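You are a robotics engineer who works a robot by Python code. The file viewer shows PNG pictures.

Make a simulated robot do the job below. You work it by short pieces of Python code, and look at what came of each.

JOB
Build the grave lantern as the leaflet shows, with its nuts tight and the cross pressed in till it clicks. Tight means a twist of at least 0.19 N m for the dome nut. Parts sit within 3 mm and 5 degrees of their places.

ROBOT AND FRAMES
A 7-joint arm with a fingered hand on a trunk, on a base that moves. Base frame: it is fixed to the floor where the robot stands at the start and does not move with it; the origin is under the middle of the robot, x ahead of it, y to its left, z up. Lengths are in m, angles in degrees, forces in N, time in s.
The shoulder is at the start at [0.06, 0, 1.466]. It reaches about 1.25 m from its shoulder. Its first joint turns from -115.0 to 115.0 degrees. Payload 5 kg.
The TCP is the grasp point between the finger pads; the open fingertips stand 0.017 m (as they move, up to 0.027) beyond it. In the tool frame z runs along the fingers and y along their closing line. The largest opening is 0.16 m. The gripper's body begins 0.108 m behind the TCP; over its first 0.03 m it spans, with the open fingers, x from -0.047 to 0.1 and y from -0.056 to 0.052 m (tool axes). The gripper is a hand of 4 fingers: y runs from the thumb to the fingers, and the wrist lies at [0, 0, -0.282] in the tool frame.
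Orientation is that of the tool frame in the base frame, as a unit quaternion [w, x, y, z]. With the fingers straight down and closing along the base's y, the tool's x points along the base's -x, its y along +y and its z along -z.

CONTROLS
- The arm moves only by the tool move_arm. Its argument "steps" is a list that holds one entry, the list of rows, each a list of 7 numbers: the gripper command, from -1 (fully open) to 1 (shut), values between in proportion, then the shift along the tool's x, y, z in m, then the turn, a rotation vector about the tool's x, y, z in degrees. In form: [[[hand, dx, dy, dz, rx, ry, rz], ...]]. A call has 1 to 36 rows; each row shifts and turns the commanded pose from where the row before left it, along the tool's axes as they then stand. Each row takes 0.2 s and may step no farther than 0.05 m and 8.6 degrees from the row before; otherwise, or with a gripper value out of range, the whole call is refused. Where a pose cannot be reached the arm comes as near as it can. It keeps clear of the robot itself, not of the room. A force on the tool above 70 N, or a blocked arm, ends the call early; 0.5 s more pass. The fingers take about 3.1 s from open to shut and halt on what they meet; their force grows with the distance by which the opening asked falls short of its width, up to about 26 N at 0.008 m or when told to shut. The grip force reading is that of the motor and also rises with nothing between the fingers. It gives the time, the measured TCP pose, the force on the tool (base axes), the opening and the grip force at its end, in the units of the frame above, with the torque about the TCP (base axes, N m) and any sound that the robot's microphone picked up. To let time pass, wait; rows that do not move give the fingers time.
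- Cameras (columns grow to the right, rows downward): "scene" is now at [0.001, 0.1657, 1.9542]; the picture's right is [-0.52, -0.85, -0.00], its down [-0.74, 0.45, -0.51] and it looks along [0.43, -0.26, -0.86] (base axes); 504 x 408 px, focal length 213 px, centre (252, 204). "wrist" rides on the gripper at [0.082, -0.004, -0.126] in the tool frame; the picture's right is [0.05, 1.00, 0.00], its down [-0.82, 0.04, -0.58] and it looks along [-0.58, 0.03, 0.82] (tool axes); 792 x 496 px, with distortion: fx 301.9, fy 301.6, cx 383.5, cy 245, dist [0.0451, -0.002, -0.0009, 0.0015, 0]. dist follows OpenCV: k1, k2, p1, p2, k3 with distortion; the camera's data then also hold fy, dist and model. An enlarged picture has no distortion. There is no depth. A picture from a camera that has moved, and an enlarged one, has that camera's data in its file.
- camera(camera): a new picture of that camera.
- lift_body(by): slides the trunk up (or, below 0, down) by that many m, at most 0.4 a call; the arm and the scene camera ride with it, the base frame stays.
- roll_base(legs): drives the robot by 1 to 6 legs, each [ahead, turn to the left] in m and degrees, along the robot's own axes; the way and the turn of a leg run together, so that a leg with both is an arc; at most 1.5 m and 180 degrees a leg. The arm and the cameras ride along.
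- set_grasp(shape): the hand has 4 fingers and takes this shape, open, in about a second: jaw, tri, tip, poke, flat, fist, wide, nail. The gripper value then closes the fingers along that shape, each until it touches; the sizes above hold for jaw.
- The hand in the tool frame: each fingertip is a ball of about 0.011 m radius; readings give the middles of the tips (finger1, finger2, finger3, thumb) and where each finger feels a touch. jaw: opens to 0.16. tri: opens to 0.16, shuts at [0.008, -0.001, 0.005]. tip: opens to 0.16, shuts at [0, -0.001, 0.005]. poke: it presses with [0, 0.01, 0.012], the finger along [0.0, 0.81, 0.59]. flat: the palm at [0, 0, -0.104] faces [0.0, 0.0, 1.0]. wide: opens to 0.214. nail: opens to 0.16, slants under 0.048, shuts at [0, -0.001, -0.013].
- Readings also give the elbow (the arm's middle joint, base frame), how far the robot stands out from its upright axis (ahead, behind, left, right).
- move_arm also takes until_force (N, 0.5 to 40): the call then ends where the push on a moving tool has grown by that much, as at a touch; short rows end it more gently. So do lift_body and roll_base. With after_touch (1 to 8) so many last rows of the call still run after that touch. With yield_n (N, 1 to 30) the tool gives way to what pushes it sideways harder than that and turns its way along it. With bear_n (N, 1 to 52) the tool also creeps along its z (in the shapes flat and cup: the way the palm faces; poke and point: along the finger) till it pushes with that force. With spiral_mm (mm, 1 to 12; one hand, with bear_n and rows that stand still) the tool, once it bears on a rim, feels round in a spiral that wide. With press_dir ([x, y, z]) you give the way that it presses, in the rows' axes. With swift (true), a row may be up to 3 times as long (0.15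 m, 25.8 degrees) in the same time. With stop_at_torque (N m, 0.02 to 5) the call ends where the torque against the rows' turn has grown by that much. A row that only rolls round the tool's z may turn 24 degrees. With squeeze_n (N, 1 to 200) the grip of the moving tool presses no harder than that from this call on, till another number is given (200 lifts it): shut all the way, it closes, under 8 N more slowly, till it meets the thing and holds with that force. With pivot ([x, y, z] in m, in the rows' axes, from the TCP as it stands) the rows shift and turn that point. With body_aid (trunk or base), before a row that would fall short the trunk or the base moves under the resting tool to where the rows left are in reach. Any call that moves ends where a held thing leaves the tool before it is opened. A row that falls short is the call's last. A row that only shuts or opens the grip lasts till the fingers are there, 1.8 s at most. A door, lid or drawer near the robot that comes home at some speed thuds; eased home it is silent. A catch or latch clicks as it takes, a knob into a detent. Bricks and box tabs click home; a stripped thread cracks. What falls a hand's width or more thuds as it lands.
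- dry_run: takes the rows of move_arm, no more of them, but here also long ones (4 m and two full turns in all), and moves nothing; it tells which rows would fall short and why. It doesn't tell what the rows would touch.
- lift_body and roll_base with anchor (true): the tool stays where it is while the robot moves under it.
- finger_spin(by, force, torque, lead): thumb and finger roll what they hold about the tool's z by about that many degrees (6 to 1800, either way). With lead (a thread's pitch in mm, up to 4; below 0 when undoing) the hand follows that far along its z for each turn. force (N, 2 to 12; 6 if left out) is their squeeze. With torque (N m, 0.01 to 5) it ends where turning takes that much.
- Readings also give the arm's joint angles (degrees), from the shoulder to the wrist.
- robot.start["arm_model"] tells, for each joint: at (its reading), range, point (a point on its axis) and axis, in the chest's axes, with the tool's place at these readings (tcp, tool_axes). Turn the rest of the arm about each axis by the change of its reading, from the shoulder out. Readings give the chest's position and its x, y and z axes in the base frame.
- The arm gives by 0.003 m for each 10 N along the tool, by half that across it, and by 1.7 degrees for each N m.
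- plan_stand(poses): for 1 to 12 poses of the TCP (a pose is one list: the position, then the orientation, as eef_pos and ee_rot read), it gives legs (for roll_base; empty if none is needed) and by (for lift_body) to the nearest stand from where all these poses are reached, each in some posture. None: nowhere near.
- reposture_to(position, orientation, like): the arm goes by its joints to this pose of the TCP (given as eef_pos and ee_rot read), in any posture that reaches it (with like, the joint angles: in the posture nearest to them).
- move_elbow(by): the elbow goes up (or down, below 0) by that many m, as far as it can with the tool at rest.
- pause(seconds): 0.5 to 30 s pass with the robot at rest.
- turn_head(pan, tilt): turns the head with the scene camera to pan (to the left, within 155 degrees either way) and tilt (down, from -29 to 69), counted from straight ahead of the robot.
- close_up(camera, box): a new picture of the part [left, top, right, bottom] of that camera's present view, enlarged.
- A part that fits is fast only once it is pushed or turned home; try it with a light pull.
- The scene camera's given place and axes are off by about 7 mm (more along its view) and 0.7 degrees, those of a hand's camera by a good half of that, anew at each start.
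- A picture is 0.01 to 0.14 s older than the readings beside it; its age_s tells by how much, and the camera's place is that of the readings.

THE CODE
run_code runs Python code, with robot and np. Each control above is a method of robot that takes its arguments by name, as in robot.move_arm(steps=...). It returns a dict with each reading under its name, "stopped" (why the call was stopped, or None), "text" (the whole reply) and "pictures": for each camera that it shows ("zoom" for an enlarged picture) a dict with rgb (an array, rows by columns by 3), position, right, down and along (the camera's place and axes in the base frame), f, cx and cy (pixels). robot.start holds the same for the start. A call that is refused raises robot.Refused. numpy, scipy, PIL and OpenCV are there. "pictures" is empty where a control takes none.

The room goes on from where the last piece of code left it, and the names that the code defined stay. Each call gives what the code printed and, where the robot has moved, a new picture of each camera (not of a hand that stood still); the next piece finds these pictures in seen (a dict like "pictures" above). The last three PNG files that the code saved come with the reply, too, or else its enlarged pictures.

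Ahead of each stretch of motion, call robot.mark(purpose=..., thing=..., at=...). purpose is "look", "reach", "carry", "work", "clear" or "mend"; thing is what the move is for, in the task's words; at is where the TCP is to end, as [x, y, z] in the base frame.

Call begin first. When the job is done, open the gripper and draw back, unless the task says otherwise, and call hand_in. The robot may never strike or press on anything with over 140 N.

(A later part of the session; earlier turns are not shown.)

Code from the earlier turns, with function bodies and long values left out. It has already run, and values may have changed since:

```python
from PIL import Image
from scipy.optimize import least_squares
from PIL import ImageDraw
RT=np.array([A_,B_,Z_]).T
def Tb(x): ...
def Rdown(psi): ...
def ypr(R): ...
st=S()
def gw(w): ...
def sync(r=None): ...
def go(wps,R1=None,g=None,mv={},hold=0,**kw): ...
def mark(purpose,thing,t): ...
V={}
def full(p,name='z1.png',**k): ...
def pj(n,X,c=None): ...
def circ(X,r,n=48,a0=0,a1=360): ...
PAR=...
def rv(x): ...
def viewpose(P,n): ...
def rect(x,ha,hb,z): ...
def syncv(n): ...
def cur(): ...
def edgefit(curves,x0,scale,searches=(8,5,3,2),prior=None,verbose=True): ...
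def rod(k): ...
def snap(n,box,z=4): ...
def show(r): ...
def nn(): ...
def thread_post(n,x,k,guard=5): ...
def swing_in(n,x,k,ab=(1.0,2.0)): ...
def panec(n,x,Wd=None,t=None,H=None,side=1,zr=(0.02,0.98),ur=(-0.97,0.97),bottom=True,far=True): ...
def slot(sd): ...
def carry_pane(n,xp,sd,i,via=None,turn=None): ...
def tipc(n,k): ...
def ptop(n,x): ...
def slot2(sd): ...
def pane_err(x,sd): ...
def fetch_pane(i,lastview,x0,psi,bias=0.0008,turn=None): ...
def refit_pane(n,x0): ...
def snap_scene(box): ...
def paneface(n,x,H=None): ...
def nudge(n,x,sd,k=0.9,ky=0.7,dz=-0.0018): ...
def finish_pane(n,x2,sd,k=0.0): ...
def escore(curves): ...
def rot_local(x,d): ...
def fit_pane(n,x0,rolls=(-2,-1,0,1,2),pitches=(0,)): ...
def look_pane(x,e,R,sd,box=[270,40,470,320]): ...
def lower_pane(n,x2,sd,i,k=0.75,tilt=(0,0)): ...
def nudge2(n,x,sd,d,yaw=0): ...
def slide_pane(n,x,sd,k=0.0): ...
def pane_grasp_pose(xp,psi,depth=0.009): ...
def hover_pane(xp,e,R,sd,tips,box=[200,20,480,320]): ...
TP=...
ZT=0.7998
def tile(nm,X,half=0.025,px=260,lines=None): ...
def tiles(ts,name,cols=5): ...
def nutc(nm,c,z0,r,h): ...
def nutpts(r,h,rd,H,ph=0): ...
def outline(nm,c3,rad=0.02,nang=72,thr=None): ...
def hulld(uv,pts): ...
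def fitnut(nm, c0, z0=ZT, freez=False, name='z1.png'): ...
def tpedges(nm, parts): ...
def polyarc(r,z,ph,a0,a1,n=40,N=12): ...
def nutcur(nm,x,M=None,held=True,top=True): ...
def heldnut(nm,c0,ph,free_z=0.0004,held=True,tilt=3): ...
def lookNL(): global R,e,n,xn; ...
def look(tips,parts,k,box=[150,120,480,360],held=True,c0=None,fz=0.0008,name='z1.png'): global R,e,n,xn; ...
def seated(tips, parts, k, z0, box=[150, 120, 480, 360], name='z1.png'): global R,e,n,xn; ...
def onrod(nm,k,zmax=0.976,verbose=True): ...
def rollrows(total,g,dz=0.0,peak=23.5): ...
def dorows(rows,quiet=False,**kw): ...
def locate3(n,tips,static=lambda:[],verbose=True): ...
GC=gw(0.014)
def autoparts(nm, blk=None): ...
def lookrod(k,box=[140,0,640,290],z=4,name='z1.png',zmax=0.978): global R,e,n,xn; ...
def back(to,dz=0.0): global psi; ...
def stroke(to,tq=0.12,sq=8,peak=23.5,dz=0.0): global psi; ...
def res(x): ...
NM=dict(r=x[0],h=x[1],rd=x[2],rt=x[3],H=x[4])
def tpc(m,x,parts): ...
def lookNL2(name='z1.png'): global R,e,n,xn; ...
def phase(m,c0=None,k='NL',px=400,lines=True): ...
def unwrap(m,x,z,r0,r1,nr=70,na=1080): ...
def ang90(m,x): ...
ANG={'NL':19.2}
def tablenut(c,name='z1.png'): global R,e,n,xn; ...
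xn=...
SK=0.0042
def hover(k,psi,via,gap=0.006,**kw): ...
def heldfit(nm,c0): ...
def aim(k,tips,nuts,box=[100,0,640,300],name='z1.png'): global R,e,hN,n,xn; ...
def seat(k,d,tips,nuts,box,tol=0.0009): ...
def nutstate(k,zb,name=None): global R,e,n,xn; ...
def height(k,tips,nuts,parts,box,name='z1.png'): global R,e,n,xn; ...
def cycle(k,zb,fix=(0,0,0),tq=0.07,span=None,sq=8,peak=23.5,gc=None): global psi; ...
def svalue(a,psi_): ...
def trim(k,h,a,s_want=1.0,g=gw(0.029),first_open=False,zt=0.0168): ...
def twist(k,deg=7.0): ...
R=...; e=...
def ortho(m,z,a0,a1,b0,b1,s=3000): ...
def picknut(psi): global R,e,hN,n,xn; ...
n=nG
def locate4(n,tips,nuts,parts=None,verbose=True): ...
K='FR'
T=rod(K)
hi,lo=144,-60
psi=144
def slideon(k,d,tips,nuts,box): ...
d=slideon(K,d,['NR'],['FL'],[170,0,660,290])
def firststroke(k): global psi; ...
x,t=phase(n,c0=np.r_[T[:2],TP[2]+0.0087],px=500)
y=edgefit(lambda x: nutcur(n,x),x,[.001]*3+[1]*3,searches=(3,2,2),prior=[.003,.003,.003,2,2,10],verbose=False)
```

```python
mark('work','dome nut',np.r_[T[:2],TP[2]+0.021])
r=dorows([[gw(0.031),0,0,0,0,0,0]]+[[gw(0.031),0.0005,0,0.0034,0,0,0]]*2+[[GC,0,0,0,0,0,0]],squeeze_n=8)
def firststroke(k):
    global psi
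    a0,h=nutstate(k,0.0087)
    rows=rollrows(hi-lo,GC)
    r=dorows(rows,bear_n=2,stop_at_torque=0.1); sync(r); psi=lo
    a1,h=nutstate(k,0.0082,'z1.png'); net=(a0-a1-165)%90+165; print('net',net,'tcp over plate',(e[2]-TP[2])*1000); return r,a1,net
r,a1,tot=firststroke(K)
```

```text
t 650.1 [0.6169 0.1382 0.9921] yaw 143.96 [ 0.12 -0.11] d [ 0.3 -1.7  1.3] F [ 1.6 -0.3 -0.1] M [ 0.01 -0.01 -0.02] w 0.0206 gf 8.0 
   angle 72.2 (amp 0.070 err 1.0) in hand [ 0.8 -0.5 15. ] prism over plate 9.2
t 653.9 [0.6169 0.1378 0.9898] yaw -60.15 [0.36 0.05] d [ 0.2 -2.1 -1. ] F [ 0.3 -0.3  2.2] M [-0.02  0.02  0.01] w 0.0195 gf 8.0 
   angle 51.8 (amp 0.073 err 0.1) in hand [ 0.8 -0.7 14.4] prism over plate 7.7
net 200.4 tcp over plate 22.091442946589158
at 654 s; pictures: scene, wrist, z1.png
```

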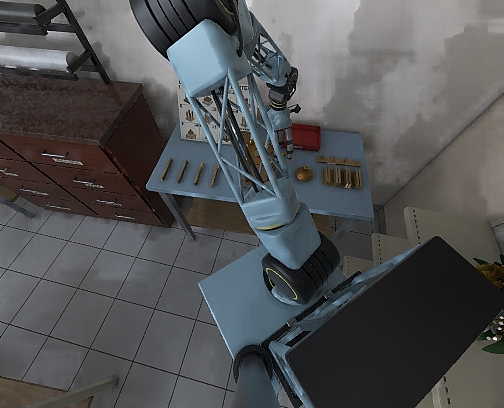

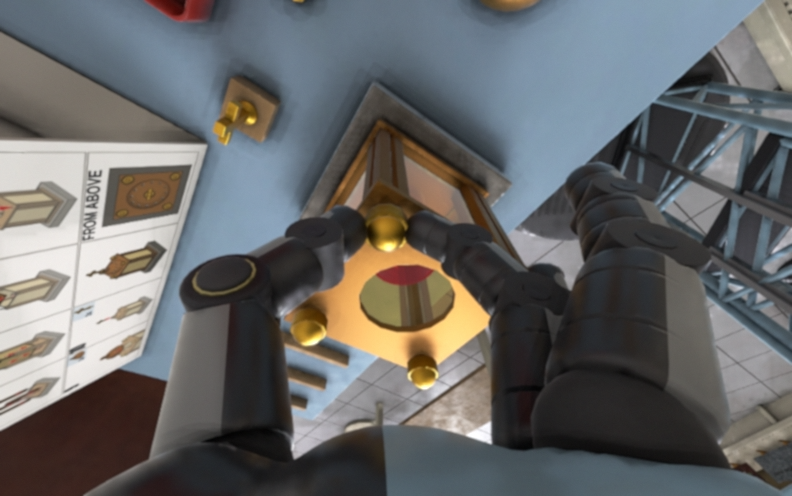

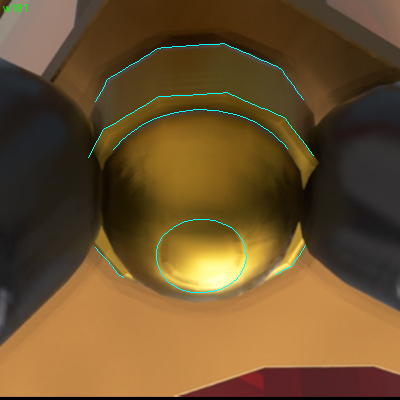

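```python
def rundown(k,tot,a1,nmax=9):
    off=np.zeros(3)
    for i in range(nmax):
        prev=a1; zb=0.0087-tot/360e3; late=tot>1260
        want=0.0212 if tot>1000 else 0.0220
        dz=float(np.clip(0.5*(want-(e[2]-TP[2])),-.0006,.0006)); dz*=abs(dz)>0.00025
        fix=np.r_[off[:2]*0.6*(np.hypot(*off[:2])>0.0008),dz]
        r,off,a1=cycle(k,max(zb,SK),fix=fix,sq=10,peak=16 if late else 23.5,gc=1.0,tq=0.06 if late else 0.08)
        if r['stopped']: print('STOPPED at total',tot,'+',(prev-a1)%90); break
        net=(prev-a1-150)%90+150; tot+=net; print('net',round(net,1),'total',round(tot))
        if not 170<net<220 or tot>1650: break
    return r,tot,a1
r,tot,a1=rundown(K,tot,a1)
```

```text
t 658.6 [0.6157 0.1375 0.9885] yaw 143.96 [ 0.12 -0.11] d [-1.2 -0.3 -1.3] F [ 0.2  0.2 -0.1] M [-0.02 -0.01  0.  ] w 0.0212 gf 9.6 
   angle 52.0 (amp 0.068 err 0.5) in hand [ 1.  -0.2 13.5] prism over plate 8.1
t 661.3 [0.6164 0.14   0.9891] yaw -59.99 [0.13 0.09] d [-0.5  2.2 -0.7] F [0.9 1.8 0. ] M [-0.03  0.    0.  ] w 0.0206 gf 10.1 
   angle 31.1 (amp 0.069 err 0.4) in hand [ 0.4 -0.3 15.3] prism over plate 6.0
   hand turned 204 nut lag 3.1 s -13.9
   mean offset [-0.2  0.1] tcp over plate 21.3
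net 200.7 total 401
t 666.8 [0.6172 0.1375 0.9894] yaw 143.96 [0.34 0.01] d [ 0.3 -0.3 -0.8] F [ 1.3  1.7 -0.5] M [ 0.01 -0.   -0.01] w 0.0139 gf 10.2 
   angle 31.4 (amp 0.217 err 1.4) in hand [ 1.5 -0.7 13.5] prism over plate 7.4
t 669.6 [0.6168 0.1394 0.9892] yaw -59.74 [0.02 0.11] d [-0.1  1.6 -1. ] F [-1.5 -0.6  0.1] M [-0.02  0.04  0.03] w 0.0133 gf 9.5 
   angle 9.3 (amp 0.069 err 0.5) in hand [ 0.6 -0.7 15.7] prism over plate 6.2
   hand turned 204 nut lag 1.9 s -5.7
   mean offset [-0.3  0.1] tcp over plate 21.8
net 201.8 total 603
t 674.9 [0.6171 0.1397 0.9895] yaw 144.05 [0.34 0.01] d [ 0.2  1.9 -0.7] F [ 0.5  0.3 -0.6] M [ 0.02 -0.04  0.01] w 0.0213 gf 10.3 
   angle 9.4 (amp 0.075 err 0.3) in hand [ 0.2 -1.  14.8] prism over plate 7.1
t 677.6 [0.6167 0.1393 0.9889] yaw -60.15 [ 0.23 -0.04] d [-0.2  1.5 -1.3] F [-1.7 -0.9  0.7] M [-0.04  0.03  0.01] w 0.0202 gf 10.1 
   angle 0.2 (amp 0.068 err 0.4) in hand [ 0.4 -0.8 16. ] prism over plate 5.0
   hand turned 204 nut lag 14.8 s -14.8
   mean offset [ 0.2 -0.3] tcp over plate 21.0
net 189.1 total 792
t 682.7 [0.6161 0.1398 0.9901] yaw 143.96 [ 0.01 -0.23] d [-0.8  2.1 -0.6] F [ 0.3  1.5 -0.1] M [-0.01  0.02  0.02] w 0.0222 gf 10.2 
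   angle 0.4 (amp 0.051 err 0.3) in hand [ 0.  -1.  16.1] prism over plate 5.8
t 685.3 [0.6162 0.1371 0.9898] yaw -60.31 [0.25 0.07] d [-0.7 -0.7 -0.9] F [-0.3  0.1  0.1] M [-0.01 -0.01  0.02] w 0.0219 gf 10.3 
   angle 63.3 (amp 0.067 err 0.3) in hand [-0.1 -1.  17.9] prism over plate 4.4
   hand turned 204 nut lag -3.1 s -11.7
   mean offset [ 0.1 -0.1] tcp over plate 22.3
net 206.9 total 999
t 690.4 [0.616  0.1401 0.9885] yaw 144.05 [ 0.35 -0.1 ] d [-0.9  2.3 -2.2] F [ 0.3  0.7 -0.6] M [ 0.02  0.03 -0.05] w 0.0206 gf 9.7 
   angle 64.4 (amp 0.067 err 0.2) in hand [-0.5 -1.3 16.2] prism over plate 4.9
t 693.1 [0.6146 0.1373 0.9906] yaw -59.99 [ 0.07 -0.25] d [-2.3 -0.5 -0.1] F [-2.6 -0.8  0.4] M [-0.01  0.03 -0.01] w 0.0201 gf 9.9 
   angle 49.5 (amp 0.067 err 0.1) in hand [-0.4 -1.2 18.5] prism over plate 3.8
   hand turned 204 nut lag 9.1 s 4.5
   mean offset [ 0.3 -0.3] tcp over plate 22.3
net 193.8 total 1193
t 698.2 [0.6169 0.1401 0.9881] yaw 143.89 [ 0.01 -0.23] d [-0.   2.3 -2. ] F [ 0.2  1.5 -0.8] M [-0.01  0.02  0.05] w 0.0231 gf 9.7 
   angle 49.0 (amp 0.068 err 0.9) in hand [ 0.4 -1.6 15.5] prism over plate 4.2
t 701.0 [0.6157 0.1384 0.9896] yaw -60.15 [0.13 0.09] d [-1.2  0.6 -0.5] F [-1.  -1.5  0.4] M [-0.   -0.03  0.04] w 0.0214 gf 10.1 
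   angle 21.2 (amp 0.068 err 0.4) in hand [ 0.4 -0.9 18.3] prism over plate 3.5
   hand turned 204 nut lag -3.8 s 6.2
   mean offset [-0.1 -0.5] tcp over plate 21.8
net 208.3 total 1401
t 705.7 [0.6157 0.138  0.9893] yaw 143.96 [0.11 0.  ] d [-1.2  0.2 -0.5] F [-0.5  1.5 -0.7] M [-0.    0.04  0.04] w 0.0146 gf 9.6 
   angle 30.6 (amp 0.067 err 2.0) in hand [ 0.1  0.2 17.1] prism over plate 4.1
t 709.4 [0.6173 0.1378 0.9952] yaw -60.47 [ 0.11 -0.02] d [0.4 0.  5.4] F [0.7 0.1 4.7] M [-0.03  0.01  0.01] w 0.0127 gf 4.2 STOP stopped in row 14: the torque grew by the amount asked; the commanded 
stopped in row 14: the torque grew by the amount asked; the commanded pose is now the measured one
   angle 68.2 (amp 0.071 err 0.6) in hand [ 0.6 -0.1 22.2] prism over plate 4.6
   hand turned 204.5 nut lag -27.9 s -6.3
   mean offset [ 0.2 -0.1] tcp over plate 26.8
STOPPED at total 1401.0 + 43.0
at 709 s; pictures: scene, wrist, z1.png
```

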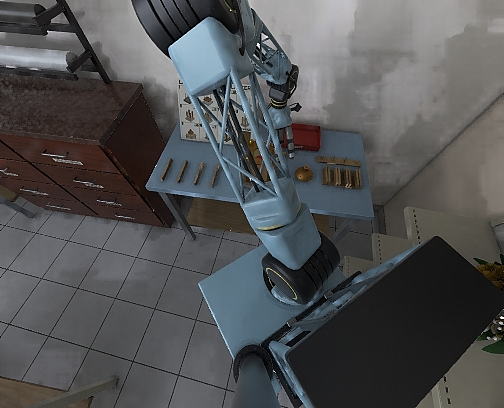

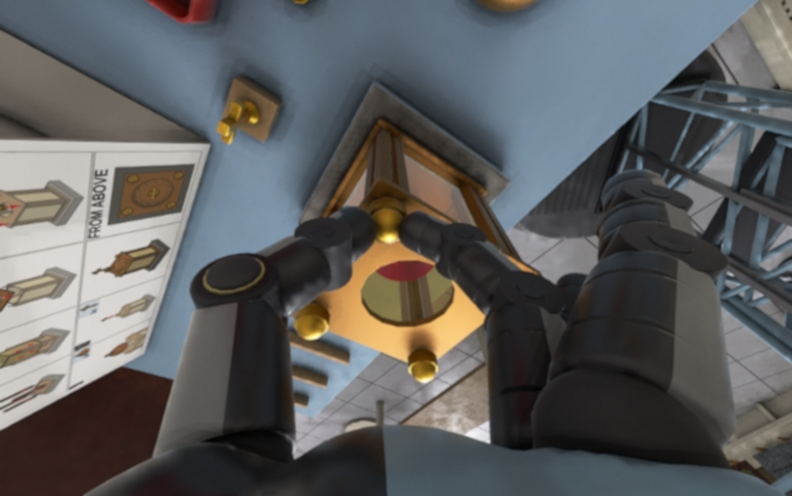

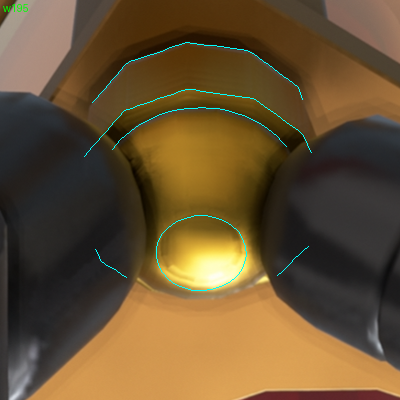

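```python
def trim(k,h,a,s_want=0.0,g=gw(0.030),zt=0.0168,back=0):
    d=h-np.array([0.0002,-0.0008,zt]); y=ypr(RT@R)[0]; ds=s_want-svalue(a,y); ds=(ds+15)%30-15-back
    m=max(2,int(np.ceil(abs(ds)/8))); D=st.R@d/m; Rc=st.R.copy(); rows=[[g,0,0,0,0,0,0]]
    for i in range(m): rows.append([g]+[float(v) for v in Rc.T@D]+[0,0,ds/m]); Rc=Rc@rv([0,0,ds/m])
    r=dorows(rows); a,h=nutstate(k,SK,'z1.png'); print('   s',round(svalue(a,ypr(RT@R)[0]),1)); return a,h
a,h=trim(K,np.array([0.0005,-0.0001,0.0220]),a1,back=30)
```

```text
t 712.5 [0.6178 0.1389 0.9887] yaw -36.11 [0. 0.] d [ 1.   1.7 -1.3] F [1.  0.6 2.8] M [ 0.07 -0.07 -0.02] w 0.0281 gf 0.1 
   angle 68.6 (amp 0.066 err 0.2) in hand [-0.6  0.2 17.4] prism over plate 3.8
   s -0.2
at 713 s; pictures: scene, wrist, z1.png
```

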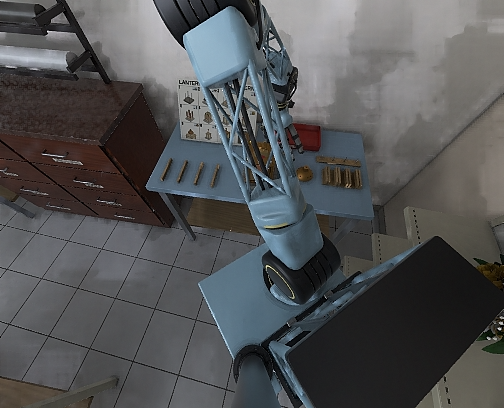

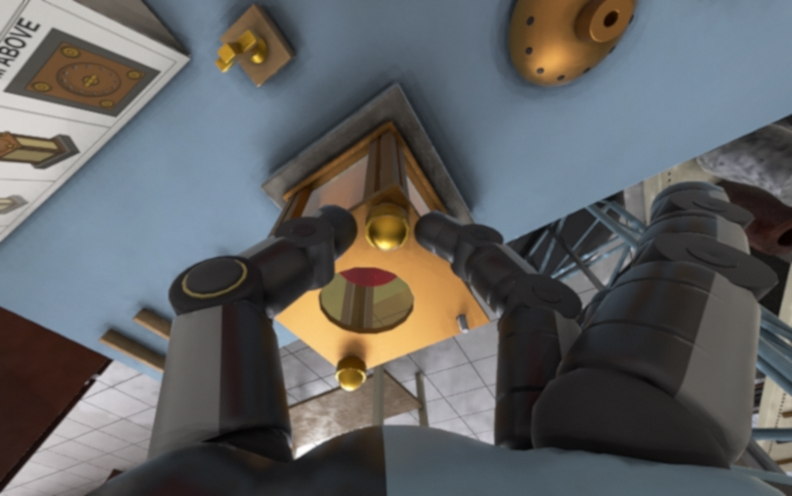

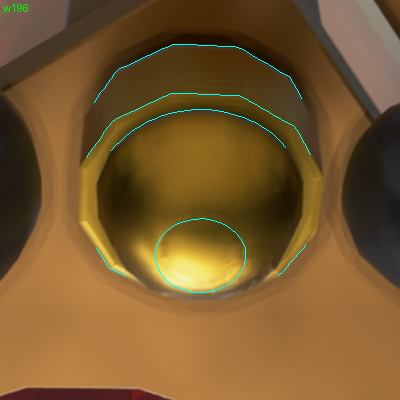

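```python
r=dorows([[gw(0.030),0,0,-0.0006,0,0,0]]); a,h=nutstate(K,SK)
if abs(h[0])<0.001: r,a,h=twist(K,7)
```

```text
t 716.8 [0.6158 0.1379 0.9886] yaw -36.28 [0.11 0.12] d [-1.   0.7 -2. ] F [-1.4  0.1  1. ] M [ 0.03 -0.01  0.02] w 0.0281 gf 0.2 
   angle 68.9 (amp 0.069 err 0.2) in hand [-0.1 -0.3 17.7] prism over plate 3.6
t 721.5 [0.616  0.1379 0.9883] yaw -36.36 [0.11 0.12] d [-0.8  0.7 -2.3] F [ 0.1 -0.1  0. ] M [ 0.07 -0.02 -0.07] w 0.0139 gf 25.8 
   angle 70.1 (amp 0.075 err 1.0) in hand [ 0.3 -0.1 16.4] prism over plate 4.4
   s 1.5
t 722.4 [0.6169 0.1372 0.9927] yaw -43.44 [ 0.11 -0.  ] d [0.  0.  2.1] F [-1.8 -0.7 10.5] M [-0.14  0.17  0.04] w 0.014 gf 17.4 
[0.0, 0.22, 0.04] [-0.0003, 0.0134, 0.0044] [-0.0004, -0.0154, 0.0035]
   angle 69.5 (amp 0.075 err 1.7) in hand [ 0.4 -0.8 19. ] prism over plate 5.4
   s 7.9
at 722 s; pictures: scene, wrist, z1.png
```

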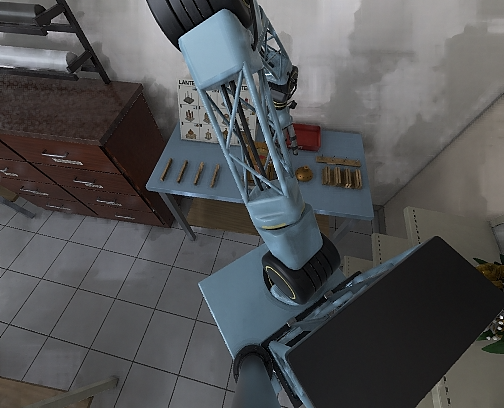

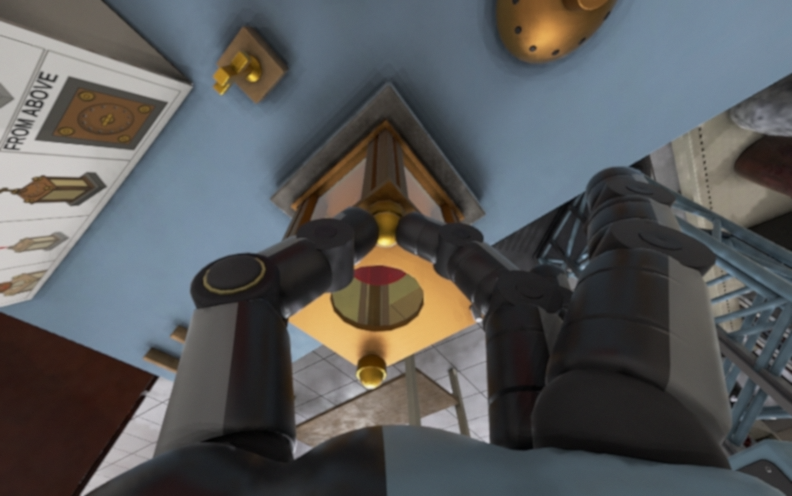

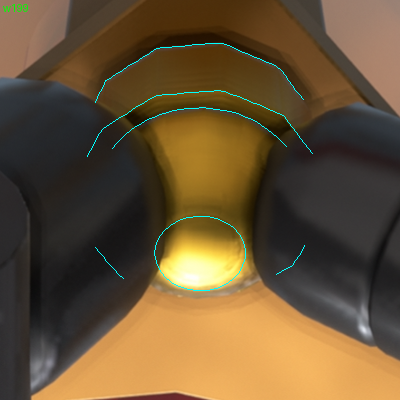

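```python
mark('mend','dome nut',np.r_[T[:2],TP[2]+0.0205])
g=gw(0.030)
r=dorows([[g,0,0,0,0,0,0],[g,0,0,0.001,0,0,-4],[g,0,0,0.001,0,0,-4]])
a,h=nutstate(K,SK,'z1.png'); print('s',svalue(a,ypr(RT@R)[0]),Tb(st.p))
```

```text
t 725.2 [0.617  0.1384 0.9888] yaw -35.22 [-0.11 -0.12] d [0.1 1.1 0.2] F [-0.9 -0.3  3.8] M [ 0.06  0.04 -0.02] w 0.0311 gf 0.2 
   angle 69.7 (amp 0.071 err 0.1) in hand [-0.  -0.1 16.5] prism over plate 3.9
s 0.0 [0.6168 0.1372 0.9886]
at 726 s; pictures: scene, wrist, z1.png
```

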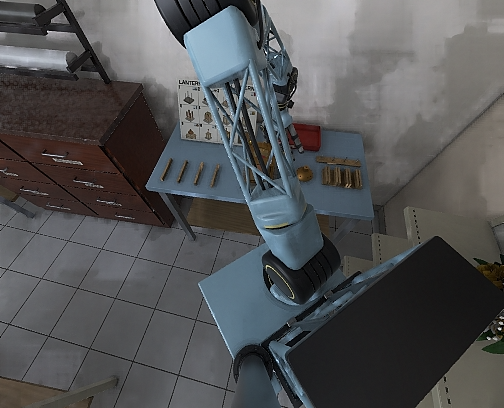

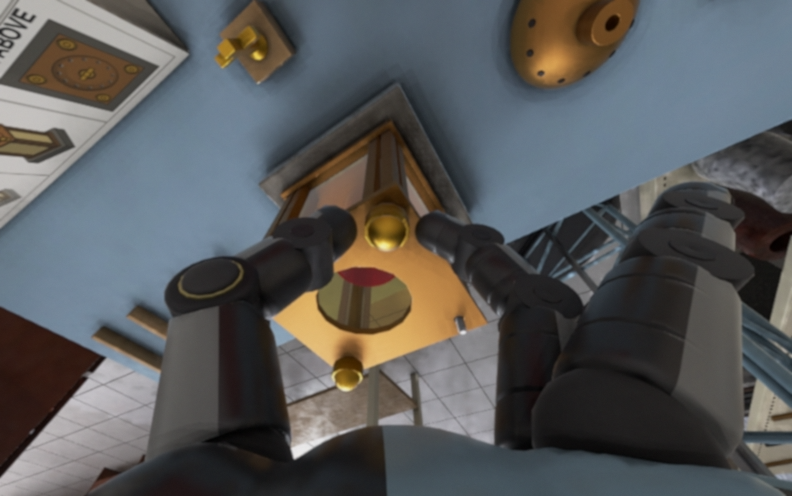

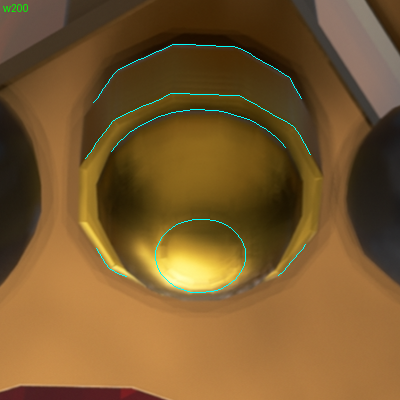

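```python
mark('work','dome nut',np.r_[T[:2],TP[2]+0.0205])
def twist(k,deg=7.0,dz=0.0003):
    r=dorows([[1,0,0,0,0,0,0]],squeeze_n=200)
    if r['gripper_force']<22: r=dorows([[1,0,0,0,0,0,0]]*2)
    r=dorows([[1,0,0,dz,0,0,deg/2]]*2,stop_at_torque=0.35); print(r['moment'],r['fingertips'][1],r['fingertips'][3])
    r2=robot.pause(seconds=0.5); st.last=r2; print('steady',r2['moment'],Tb(r2['mean force']),r2['gripper_force'])
    a,h=nutstate(k,SK,'z1.png'); print('   s',round(svalue(a,ypr(RT@R)[0]),1)); return r2,a,h
r,a,h=twist(K,7)
```

```text
t 726.9 [0.6169 0.139  0.9891] yaw -35.22 [0.1  0.23] d [0.1 1.8 0.5] F [1.4 1.7 7.6] M [ 0.21 -0.12  0.01] w 0.0243 gf 0.0 
t 728.0 [0.6178 0.1393 0.988 ] yaw -35.31 [0.11 0.12] d [ 1.   2.1 -0.6] F [2.6 2.2 4.6] M [ 0.06  0.01 -0.01] w 0.0174 gf 26.3 
t 728.8 [0.6182 0.1394 0.9877] yaw -41.9 [0.23 0.23] d [ 1.4  2.2 -0.3] F [1.1 2.1 4.7] M [ 0.03 -0.03  0.12] w 0.0174 gf 25.5 
[0.0, -0.04, 0.12] [-0.0005, 0.0172, 0.004] [0.0006, -0.0157, 0.0029]
steady [0.01, -0.07, 0.12] [1.7909 3.1262 5.01  ] 26.2
   angle 73.7 (amp 0.062 err 0.6) in hand [ 1.1  1.1 14.9] prism over plate 5.3
   s 10.6
at 729 s; pictures: scene, wrist, z1.png
```

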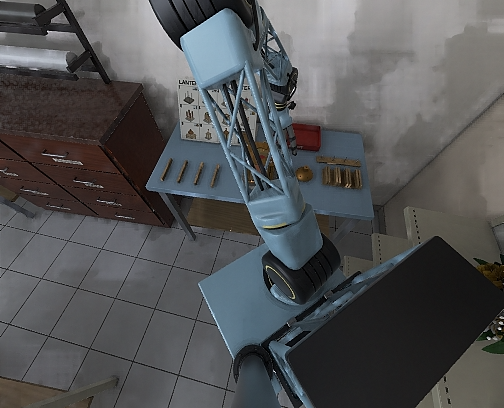

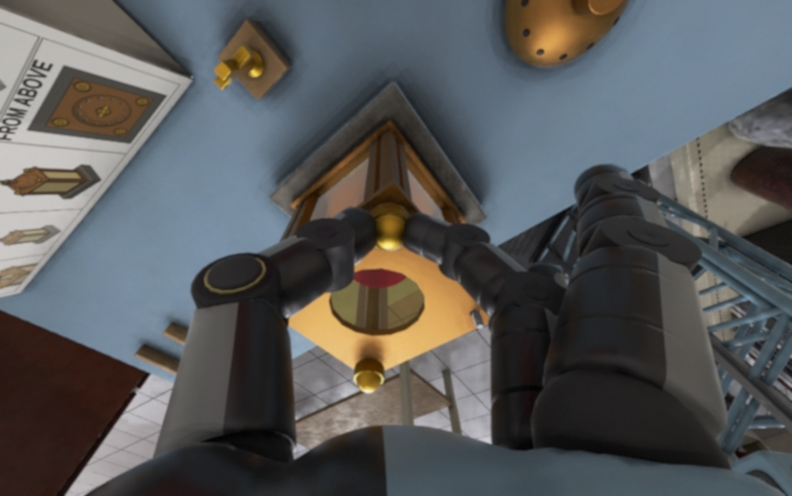

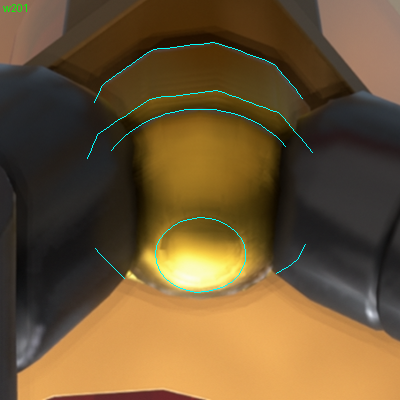

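```python
def enh(m,x,px=520):
    t=np.asarray(tile(m,x[:3]+[0,0,0.01],half=0.02,px=px)).astype(np.float32); t=np.clip(255*(t/255)**0.6*1.2,0,255)
    return Image.fromarray(t.astype(np.uint8))
x0,_=phase('w200',k='FR')
tiles([enh('w200',x0),enh(n,xn)],'z1.png')
rows_=[]
for m,x in (('w200',x0),(n,xn)):
    u=unwrap(m,x,NM['h'],0.0095,0.0135,140); u=np.clip(255*(u/255)**0.6*1.3,0,255).astype(np.uint8); im=Image.fromarray(u); d=ImageDraw.Draw(im); d.text((2,2),m,fill=(0,255,0))
    for a_ in range(0,360,10): d.line([(a_*3,0),(a_*3,6)],fill=(0,255,0))
    for a_ in range(0,360,30): d.text((a_*3+2,128),str(a_),fill=(0,255,0))
    rows_.append(np.asarray(im))
Image.fromarray(np.concatenate(rows_)).save('z2.png'); print(st.last.get('touch'))
```

```text
w200 phase 9.7 in hand [-0.3 -0.  17. ] [(np.float32(10.2), 10), (np.float32(10.2), 10), (np.float32(10.2), 10), (np.float32(10.2), 10), (np.float32(10.2), 10), (np.float32(7.1), 24)]
code201:8: RuntimeWarning: invalid value encountered in power
  u=unwrap(m,x,NM['h'],0.0095,0.0135,140); u=np.clip(255*(u/255)**0.6*1.3,0,255).astype(np.uint8); im=Image.fromarray(u); d=ImageDraw.Draw(im); d.text((2,2),m,fill=(0,255,0))
code201:8: RuntimeWarning: invalid value encountered in cast
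  u=unwrap(m,x,NM['h'],0.0095,0.0135,140); u=np.clip(255*(u/255)**0.6*1.3,0,255).astype(np.uint8); im=Image.fromarray(u); d=ImageDraw.Draw(im); d.text((2,2),m,fill=(0,255,0))
[None, [0.0, 0.0131, 0.0033], None, [0.0007, -0.0098, 0.0037]]
at 729 s; pictures: z1.png, z2.png
```

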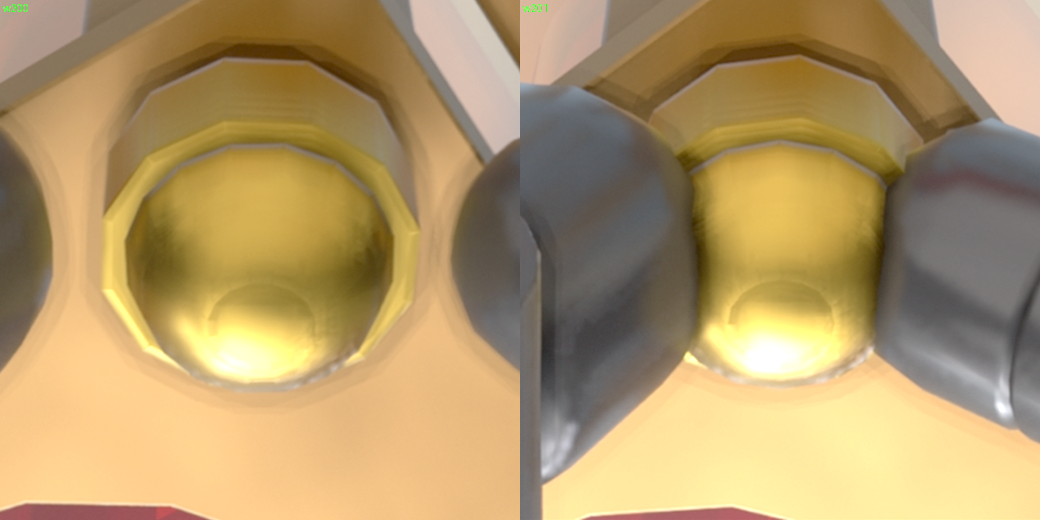

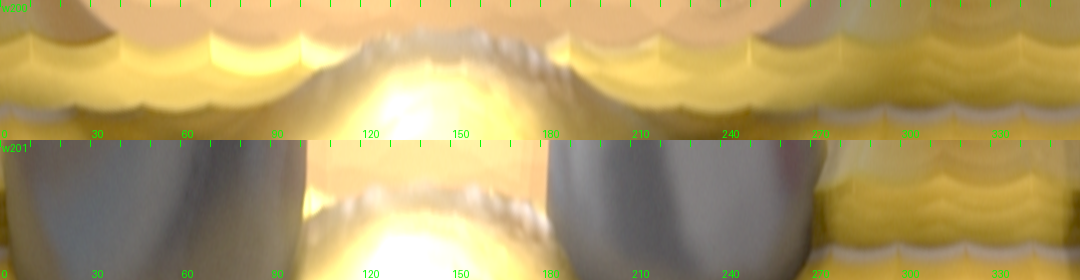

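```python
def uval(a,y): return (y-90-a)%45
def more(k,deg,dz=0.0):
    m=max(1,int(round(deg/4)))
    r=dorows([[1,0,0,dz/m,0,0,deg/m]]*m,stop_at_torque=0.35); a,h=nutstate(k,SK,'z1.png'); print('   u',round(uval(a,ypr(RT@R)[0]),1),r['moment'][2],r['fingertips'][1],r['fingertips'][3]); return r,a,h
r,a,h=more(K,8,-0.0003)
```

```text
t 730.2 [0.6172 0.1375 0.9905] yaw -50.09 [0.24 0.09] d [0.4 0.3 2.2] F [ 2.1  4.4 10.1] M [-0.01  0.02  0.1 ] w 0.0167 gf 20.9 
   angle 70.3 (amp 0.125 err 0.1) in hand [ 0.6  0.6 18.5] prism over plate 4.3
   u 14.6 0.1 [0.0001, 0.0165, 0.0038] [-0.0002, -0.0154, 0.002]
at 730 s; pictures: scene, wrist, z1.png
```

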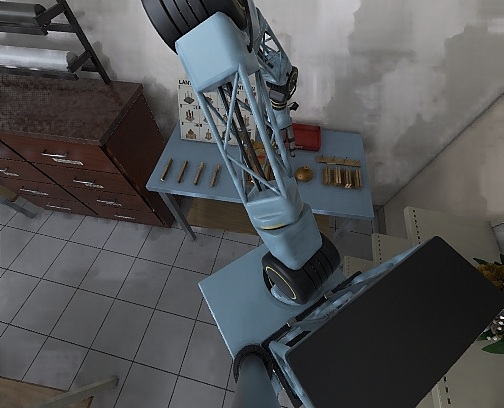

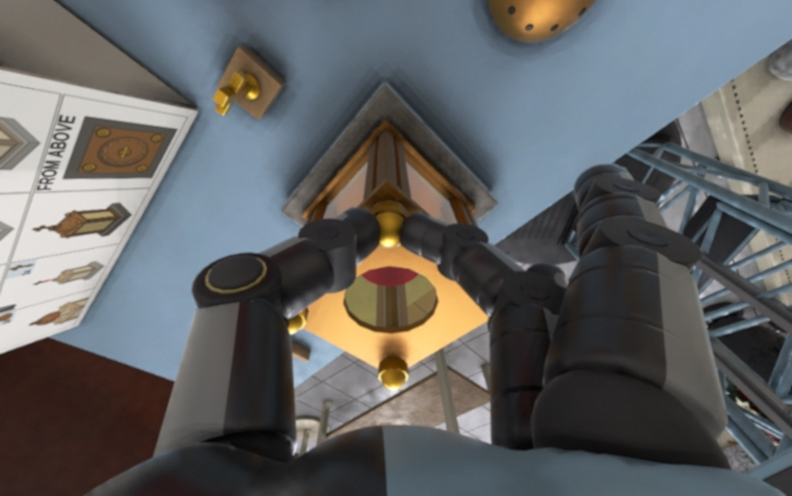

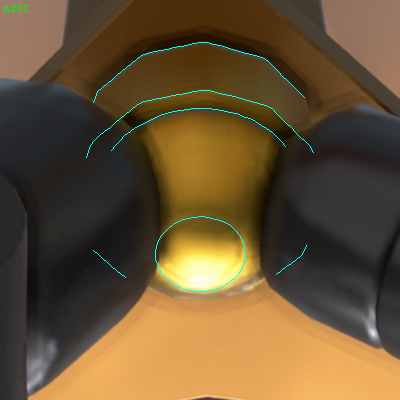

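```python
mark('mend','dome nut',np.r_[T[:2],TP[2]+0.0205])
g=gw(0.031); ycmd=ypr(st.R)[0]
r=dorows([[g,0,0,0,0,0,0]]+rollrows(ycmd-0.5,g))
a,h=nutstate(K,SK,'z1.png'); print('u',uval(a,ypr(RT@R)[0]),Tb(st.p))
```

```text
t 733.7 [0.6206 0.1374 0.9857] yaw 0.52 [0.21 0.08] d [ 3.8  0.2 -2.6] F [12.6 -0.3 -2.3] M [-0.11 -0.4  -0.45] w 0.0307 gf 0.0 
   angle 15.1 (amp 0.612 err 2.2) in hand [-3.9  0.9 14.2] prism over plate 4.1
u 30.370000000000005 [0.6168 0.1372 0.9883]
at 734 s; pictures: scene, wrist, z1.png
```

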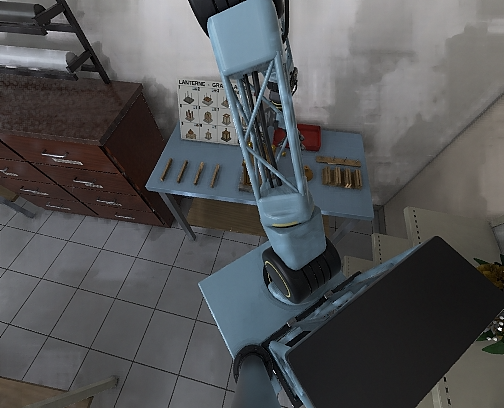

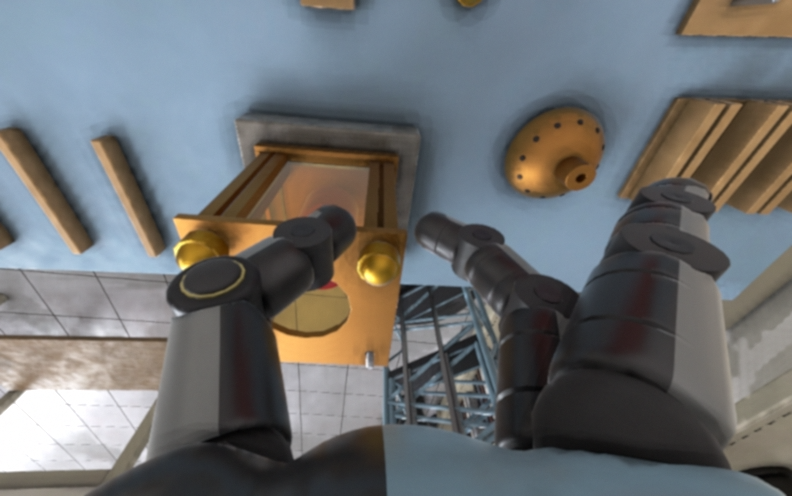

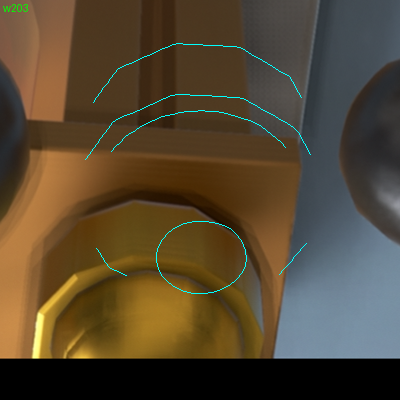

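```python
n=nn(); e,R=snap(n,[150,80,470,400],4)
pl=[pj(n,rect(TP,.066,.066,TP[2]))]+[pj(n,circ(rod(k),.002)) for k in ('NR',)]+[pj(n,rect(PAR['r'],.085,.085,ZT+0.025))]
full(V[n],'z1.png',lines=pl)
sn=snap_scene([215,125,305,205]); full(V[sn],'z2.png',lines=[pj(sn,rect(TP,.066,.066,TP[2])),pj(sn,rect(PAR['r'],.085,.085,ZT+0.025))])
print(st.last['fingertips'],st.last.get('touch'))
```

```text
z1.png origin (0, 0) scale 0.7075
z2.png origin (0, 0) scale 1.875
[[0.0302, 0.1221, -0.0114], [0.0007, 0.0253, 0.0059], [-0.0298, 0.1248, -0.015], [-0.0006, -0.028, 0.004]] None
at 742 s; pictures: z1.png, z2.png
```

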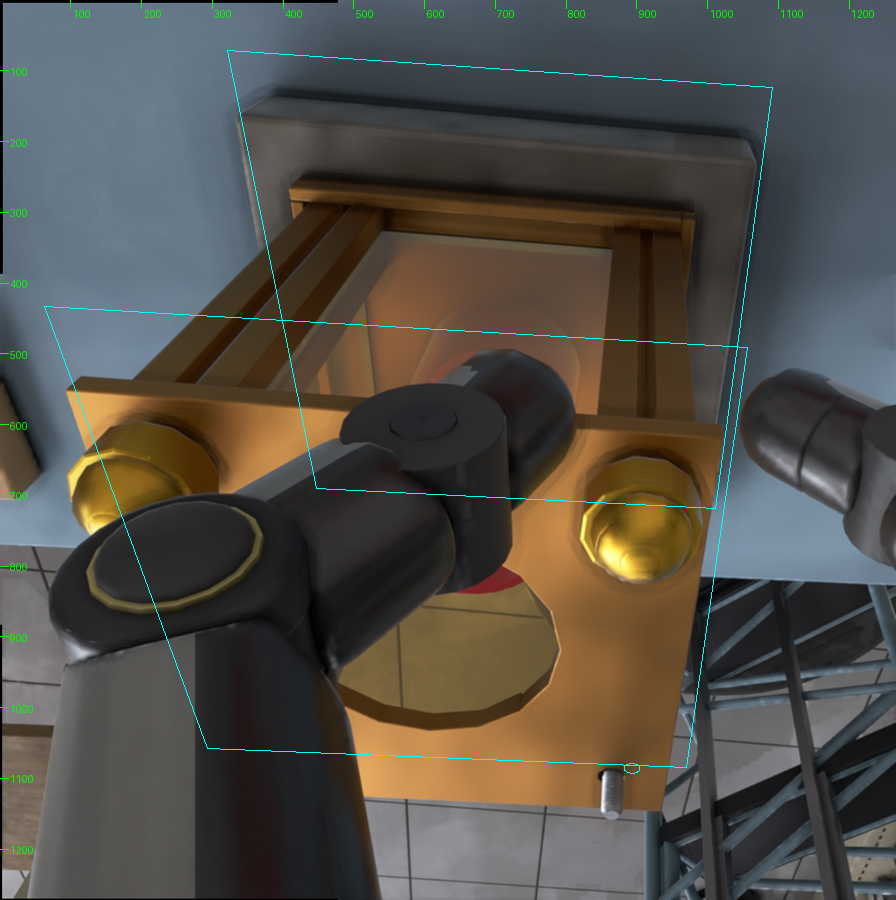

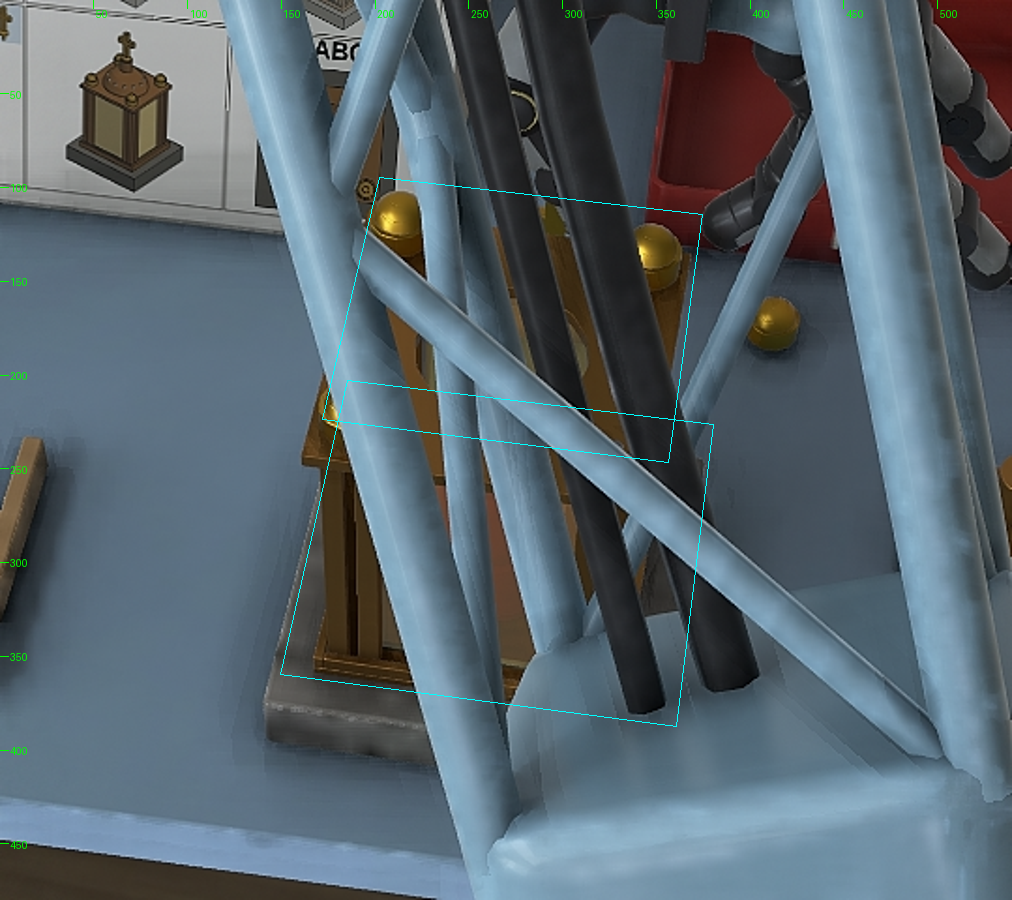

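```python
R0P=PAR['r'].copy(); TP0=TP.copy(); C0L=np.r_[R0P[:2],ZT]
def LT(x,P): return (np.asarray(P)-C0L)@(rv([x[3],x[4],0])@rv([0,0,x[5]])).T+C0L+x[:3]
PL=rect(R0P,.085,.085,ZT+0.025); TC=rect(TP0,.0659,.0659,TP0[2])
rod0={k:rod(k).copy() for k in ('NL','NR','FL','FR')}
s_=1/0.7075
obs=[(TC[0],(68,391)),(TC[1],(718,437)),(TC[2],(661,810)),(rod0['NR'],(613,816)),(PL[0],(236,112)),(PL[1],(755,157))]
rs=least_squares(lambda x: np.concatenate([pj(n,LT(x,P))[0]-np.array(uv)*s_ for P,uv in obs]),[-0.02,0.001,0,0,0,0.1],x_scale=[.001]*3+[1]*3); print(rs.x,np.round(rs.fun,1))
xL=rs.x
full(V[n],'z1.png',lines=[pj(n,LT(xL,TC)),pj(n,LT(xL,PL)),pj(n,LT(xL,circ(rod0['NR'],.002)))]+[pj(n,LT(xL,circ(np.r_[rod0[k][:2],TP0[2]+SK],.0125))) for k in ('FR','FL')])
r=robot.pause(seconds=0.5); st.last=r; show(r); print(Tb(r['mean force']))
```

```text
[-0.0207  0.0035 -0.0007 -0.1964  0.2037 -0.9528] [-2.   0.   2.5  0.8  2.  -0.3 -3.5 -3.4 -0.1  2.7  1.6  0.4]
z1.png origin (0, 0) scale 0.7075
t 745.4 [0.6194 0.1384 0.9849] yaw 0.63 [ 0.7  -0.23] d [ 2.6  1.2 -3.4] F [ 7.7 -0.1 -2.9] M [-0.17 -0.25 -0.29] w 0.0301 gf 0.0 
[ 6.732   0.1748 -3.19  ]
at 746 s; pictures: scene, wrist, z1.png
```

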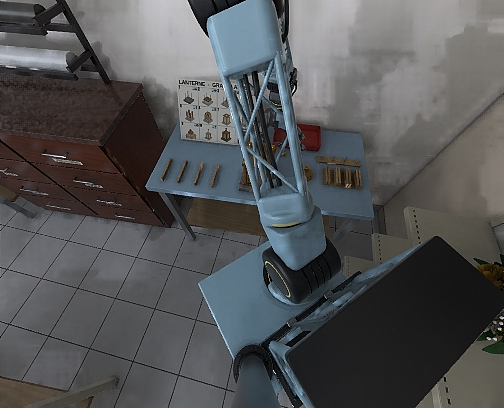

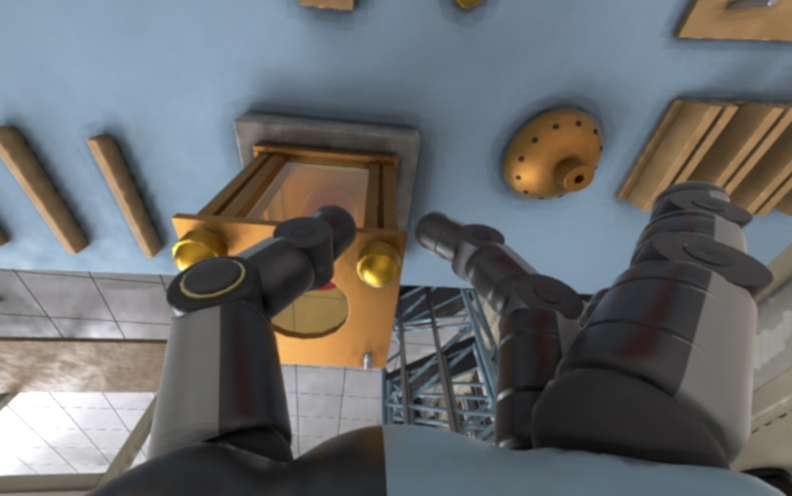

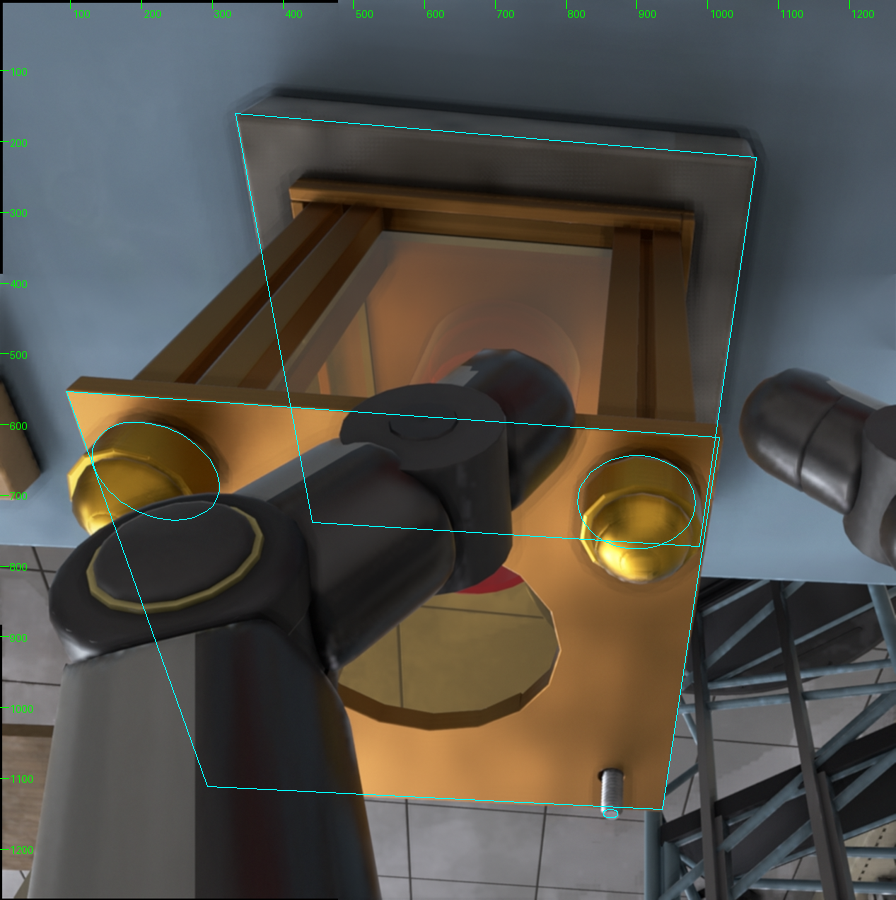

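```python
PAR['r']=np.r_[R0P[0]+xL[0]-0.0008,R0P[1]+xL[1],R0P[2],R0P[3]+xL[5]]
TP[[0,1,3]]=TP0[0]+xL[0]-0.0008,TP0[1]+xL[1],TP0[3]+xL[5]
T=rod('FR'); print(T)
mark('mend','dome nut',np.r_[T[:2],TP[2]+0.0205])
p0=cur()
r=go([p0+[0.005,0,0.001],p0+[0.005,0,0.022],[T[0],T[1],p0[2]+0.024]],Rdown(-0.5),gw(0.033),v=0.009,blend=[0.003,0.012])
n=nn(); e,R=snap(n,[170,80,470,400],5)
full(V[n],'z1.png',lines=[pj(n,rect(TP,.066,.066,TP[2]))]+[pj(n,circ(rod(k),.002)) for k in ('NR',)]+[pj(n,rect(PAR['r'],.085,.085,ZT+0.025))])
```

```text
[0.5947 0.1411 0.9805]
t 747.9 [0.5945 0.1418 1.0109] yaw -0.1 [-0.22 -0.08] d [-0.2  0.7 -1.4] F [-0.6  0.1  0.3] M [ 0.01 -0.03 -0.03] w 0.0317 gf 0.0 
z1.png origin (0, 0) scale 0.5664
at 748 s; pictures: scene, wrist, z1.png
```

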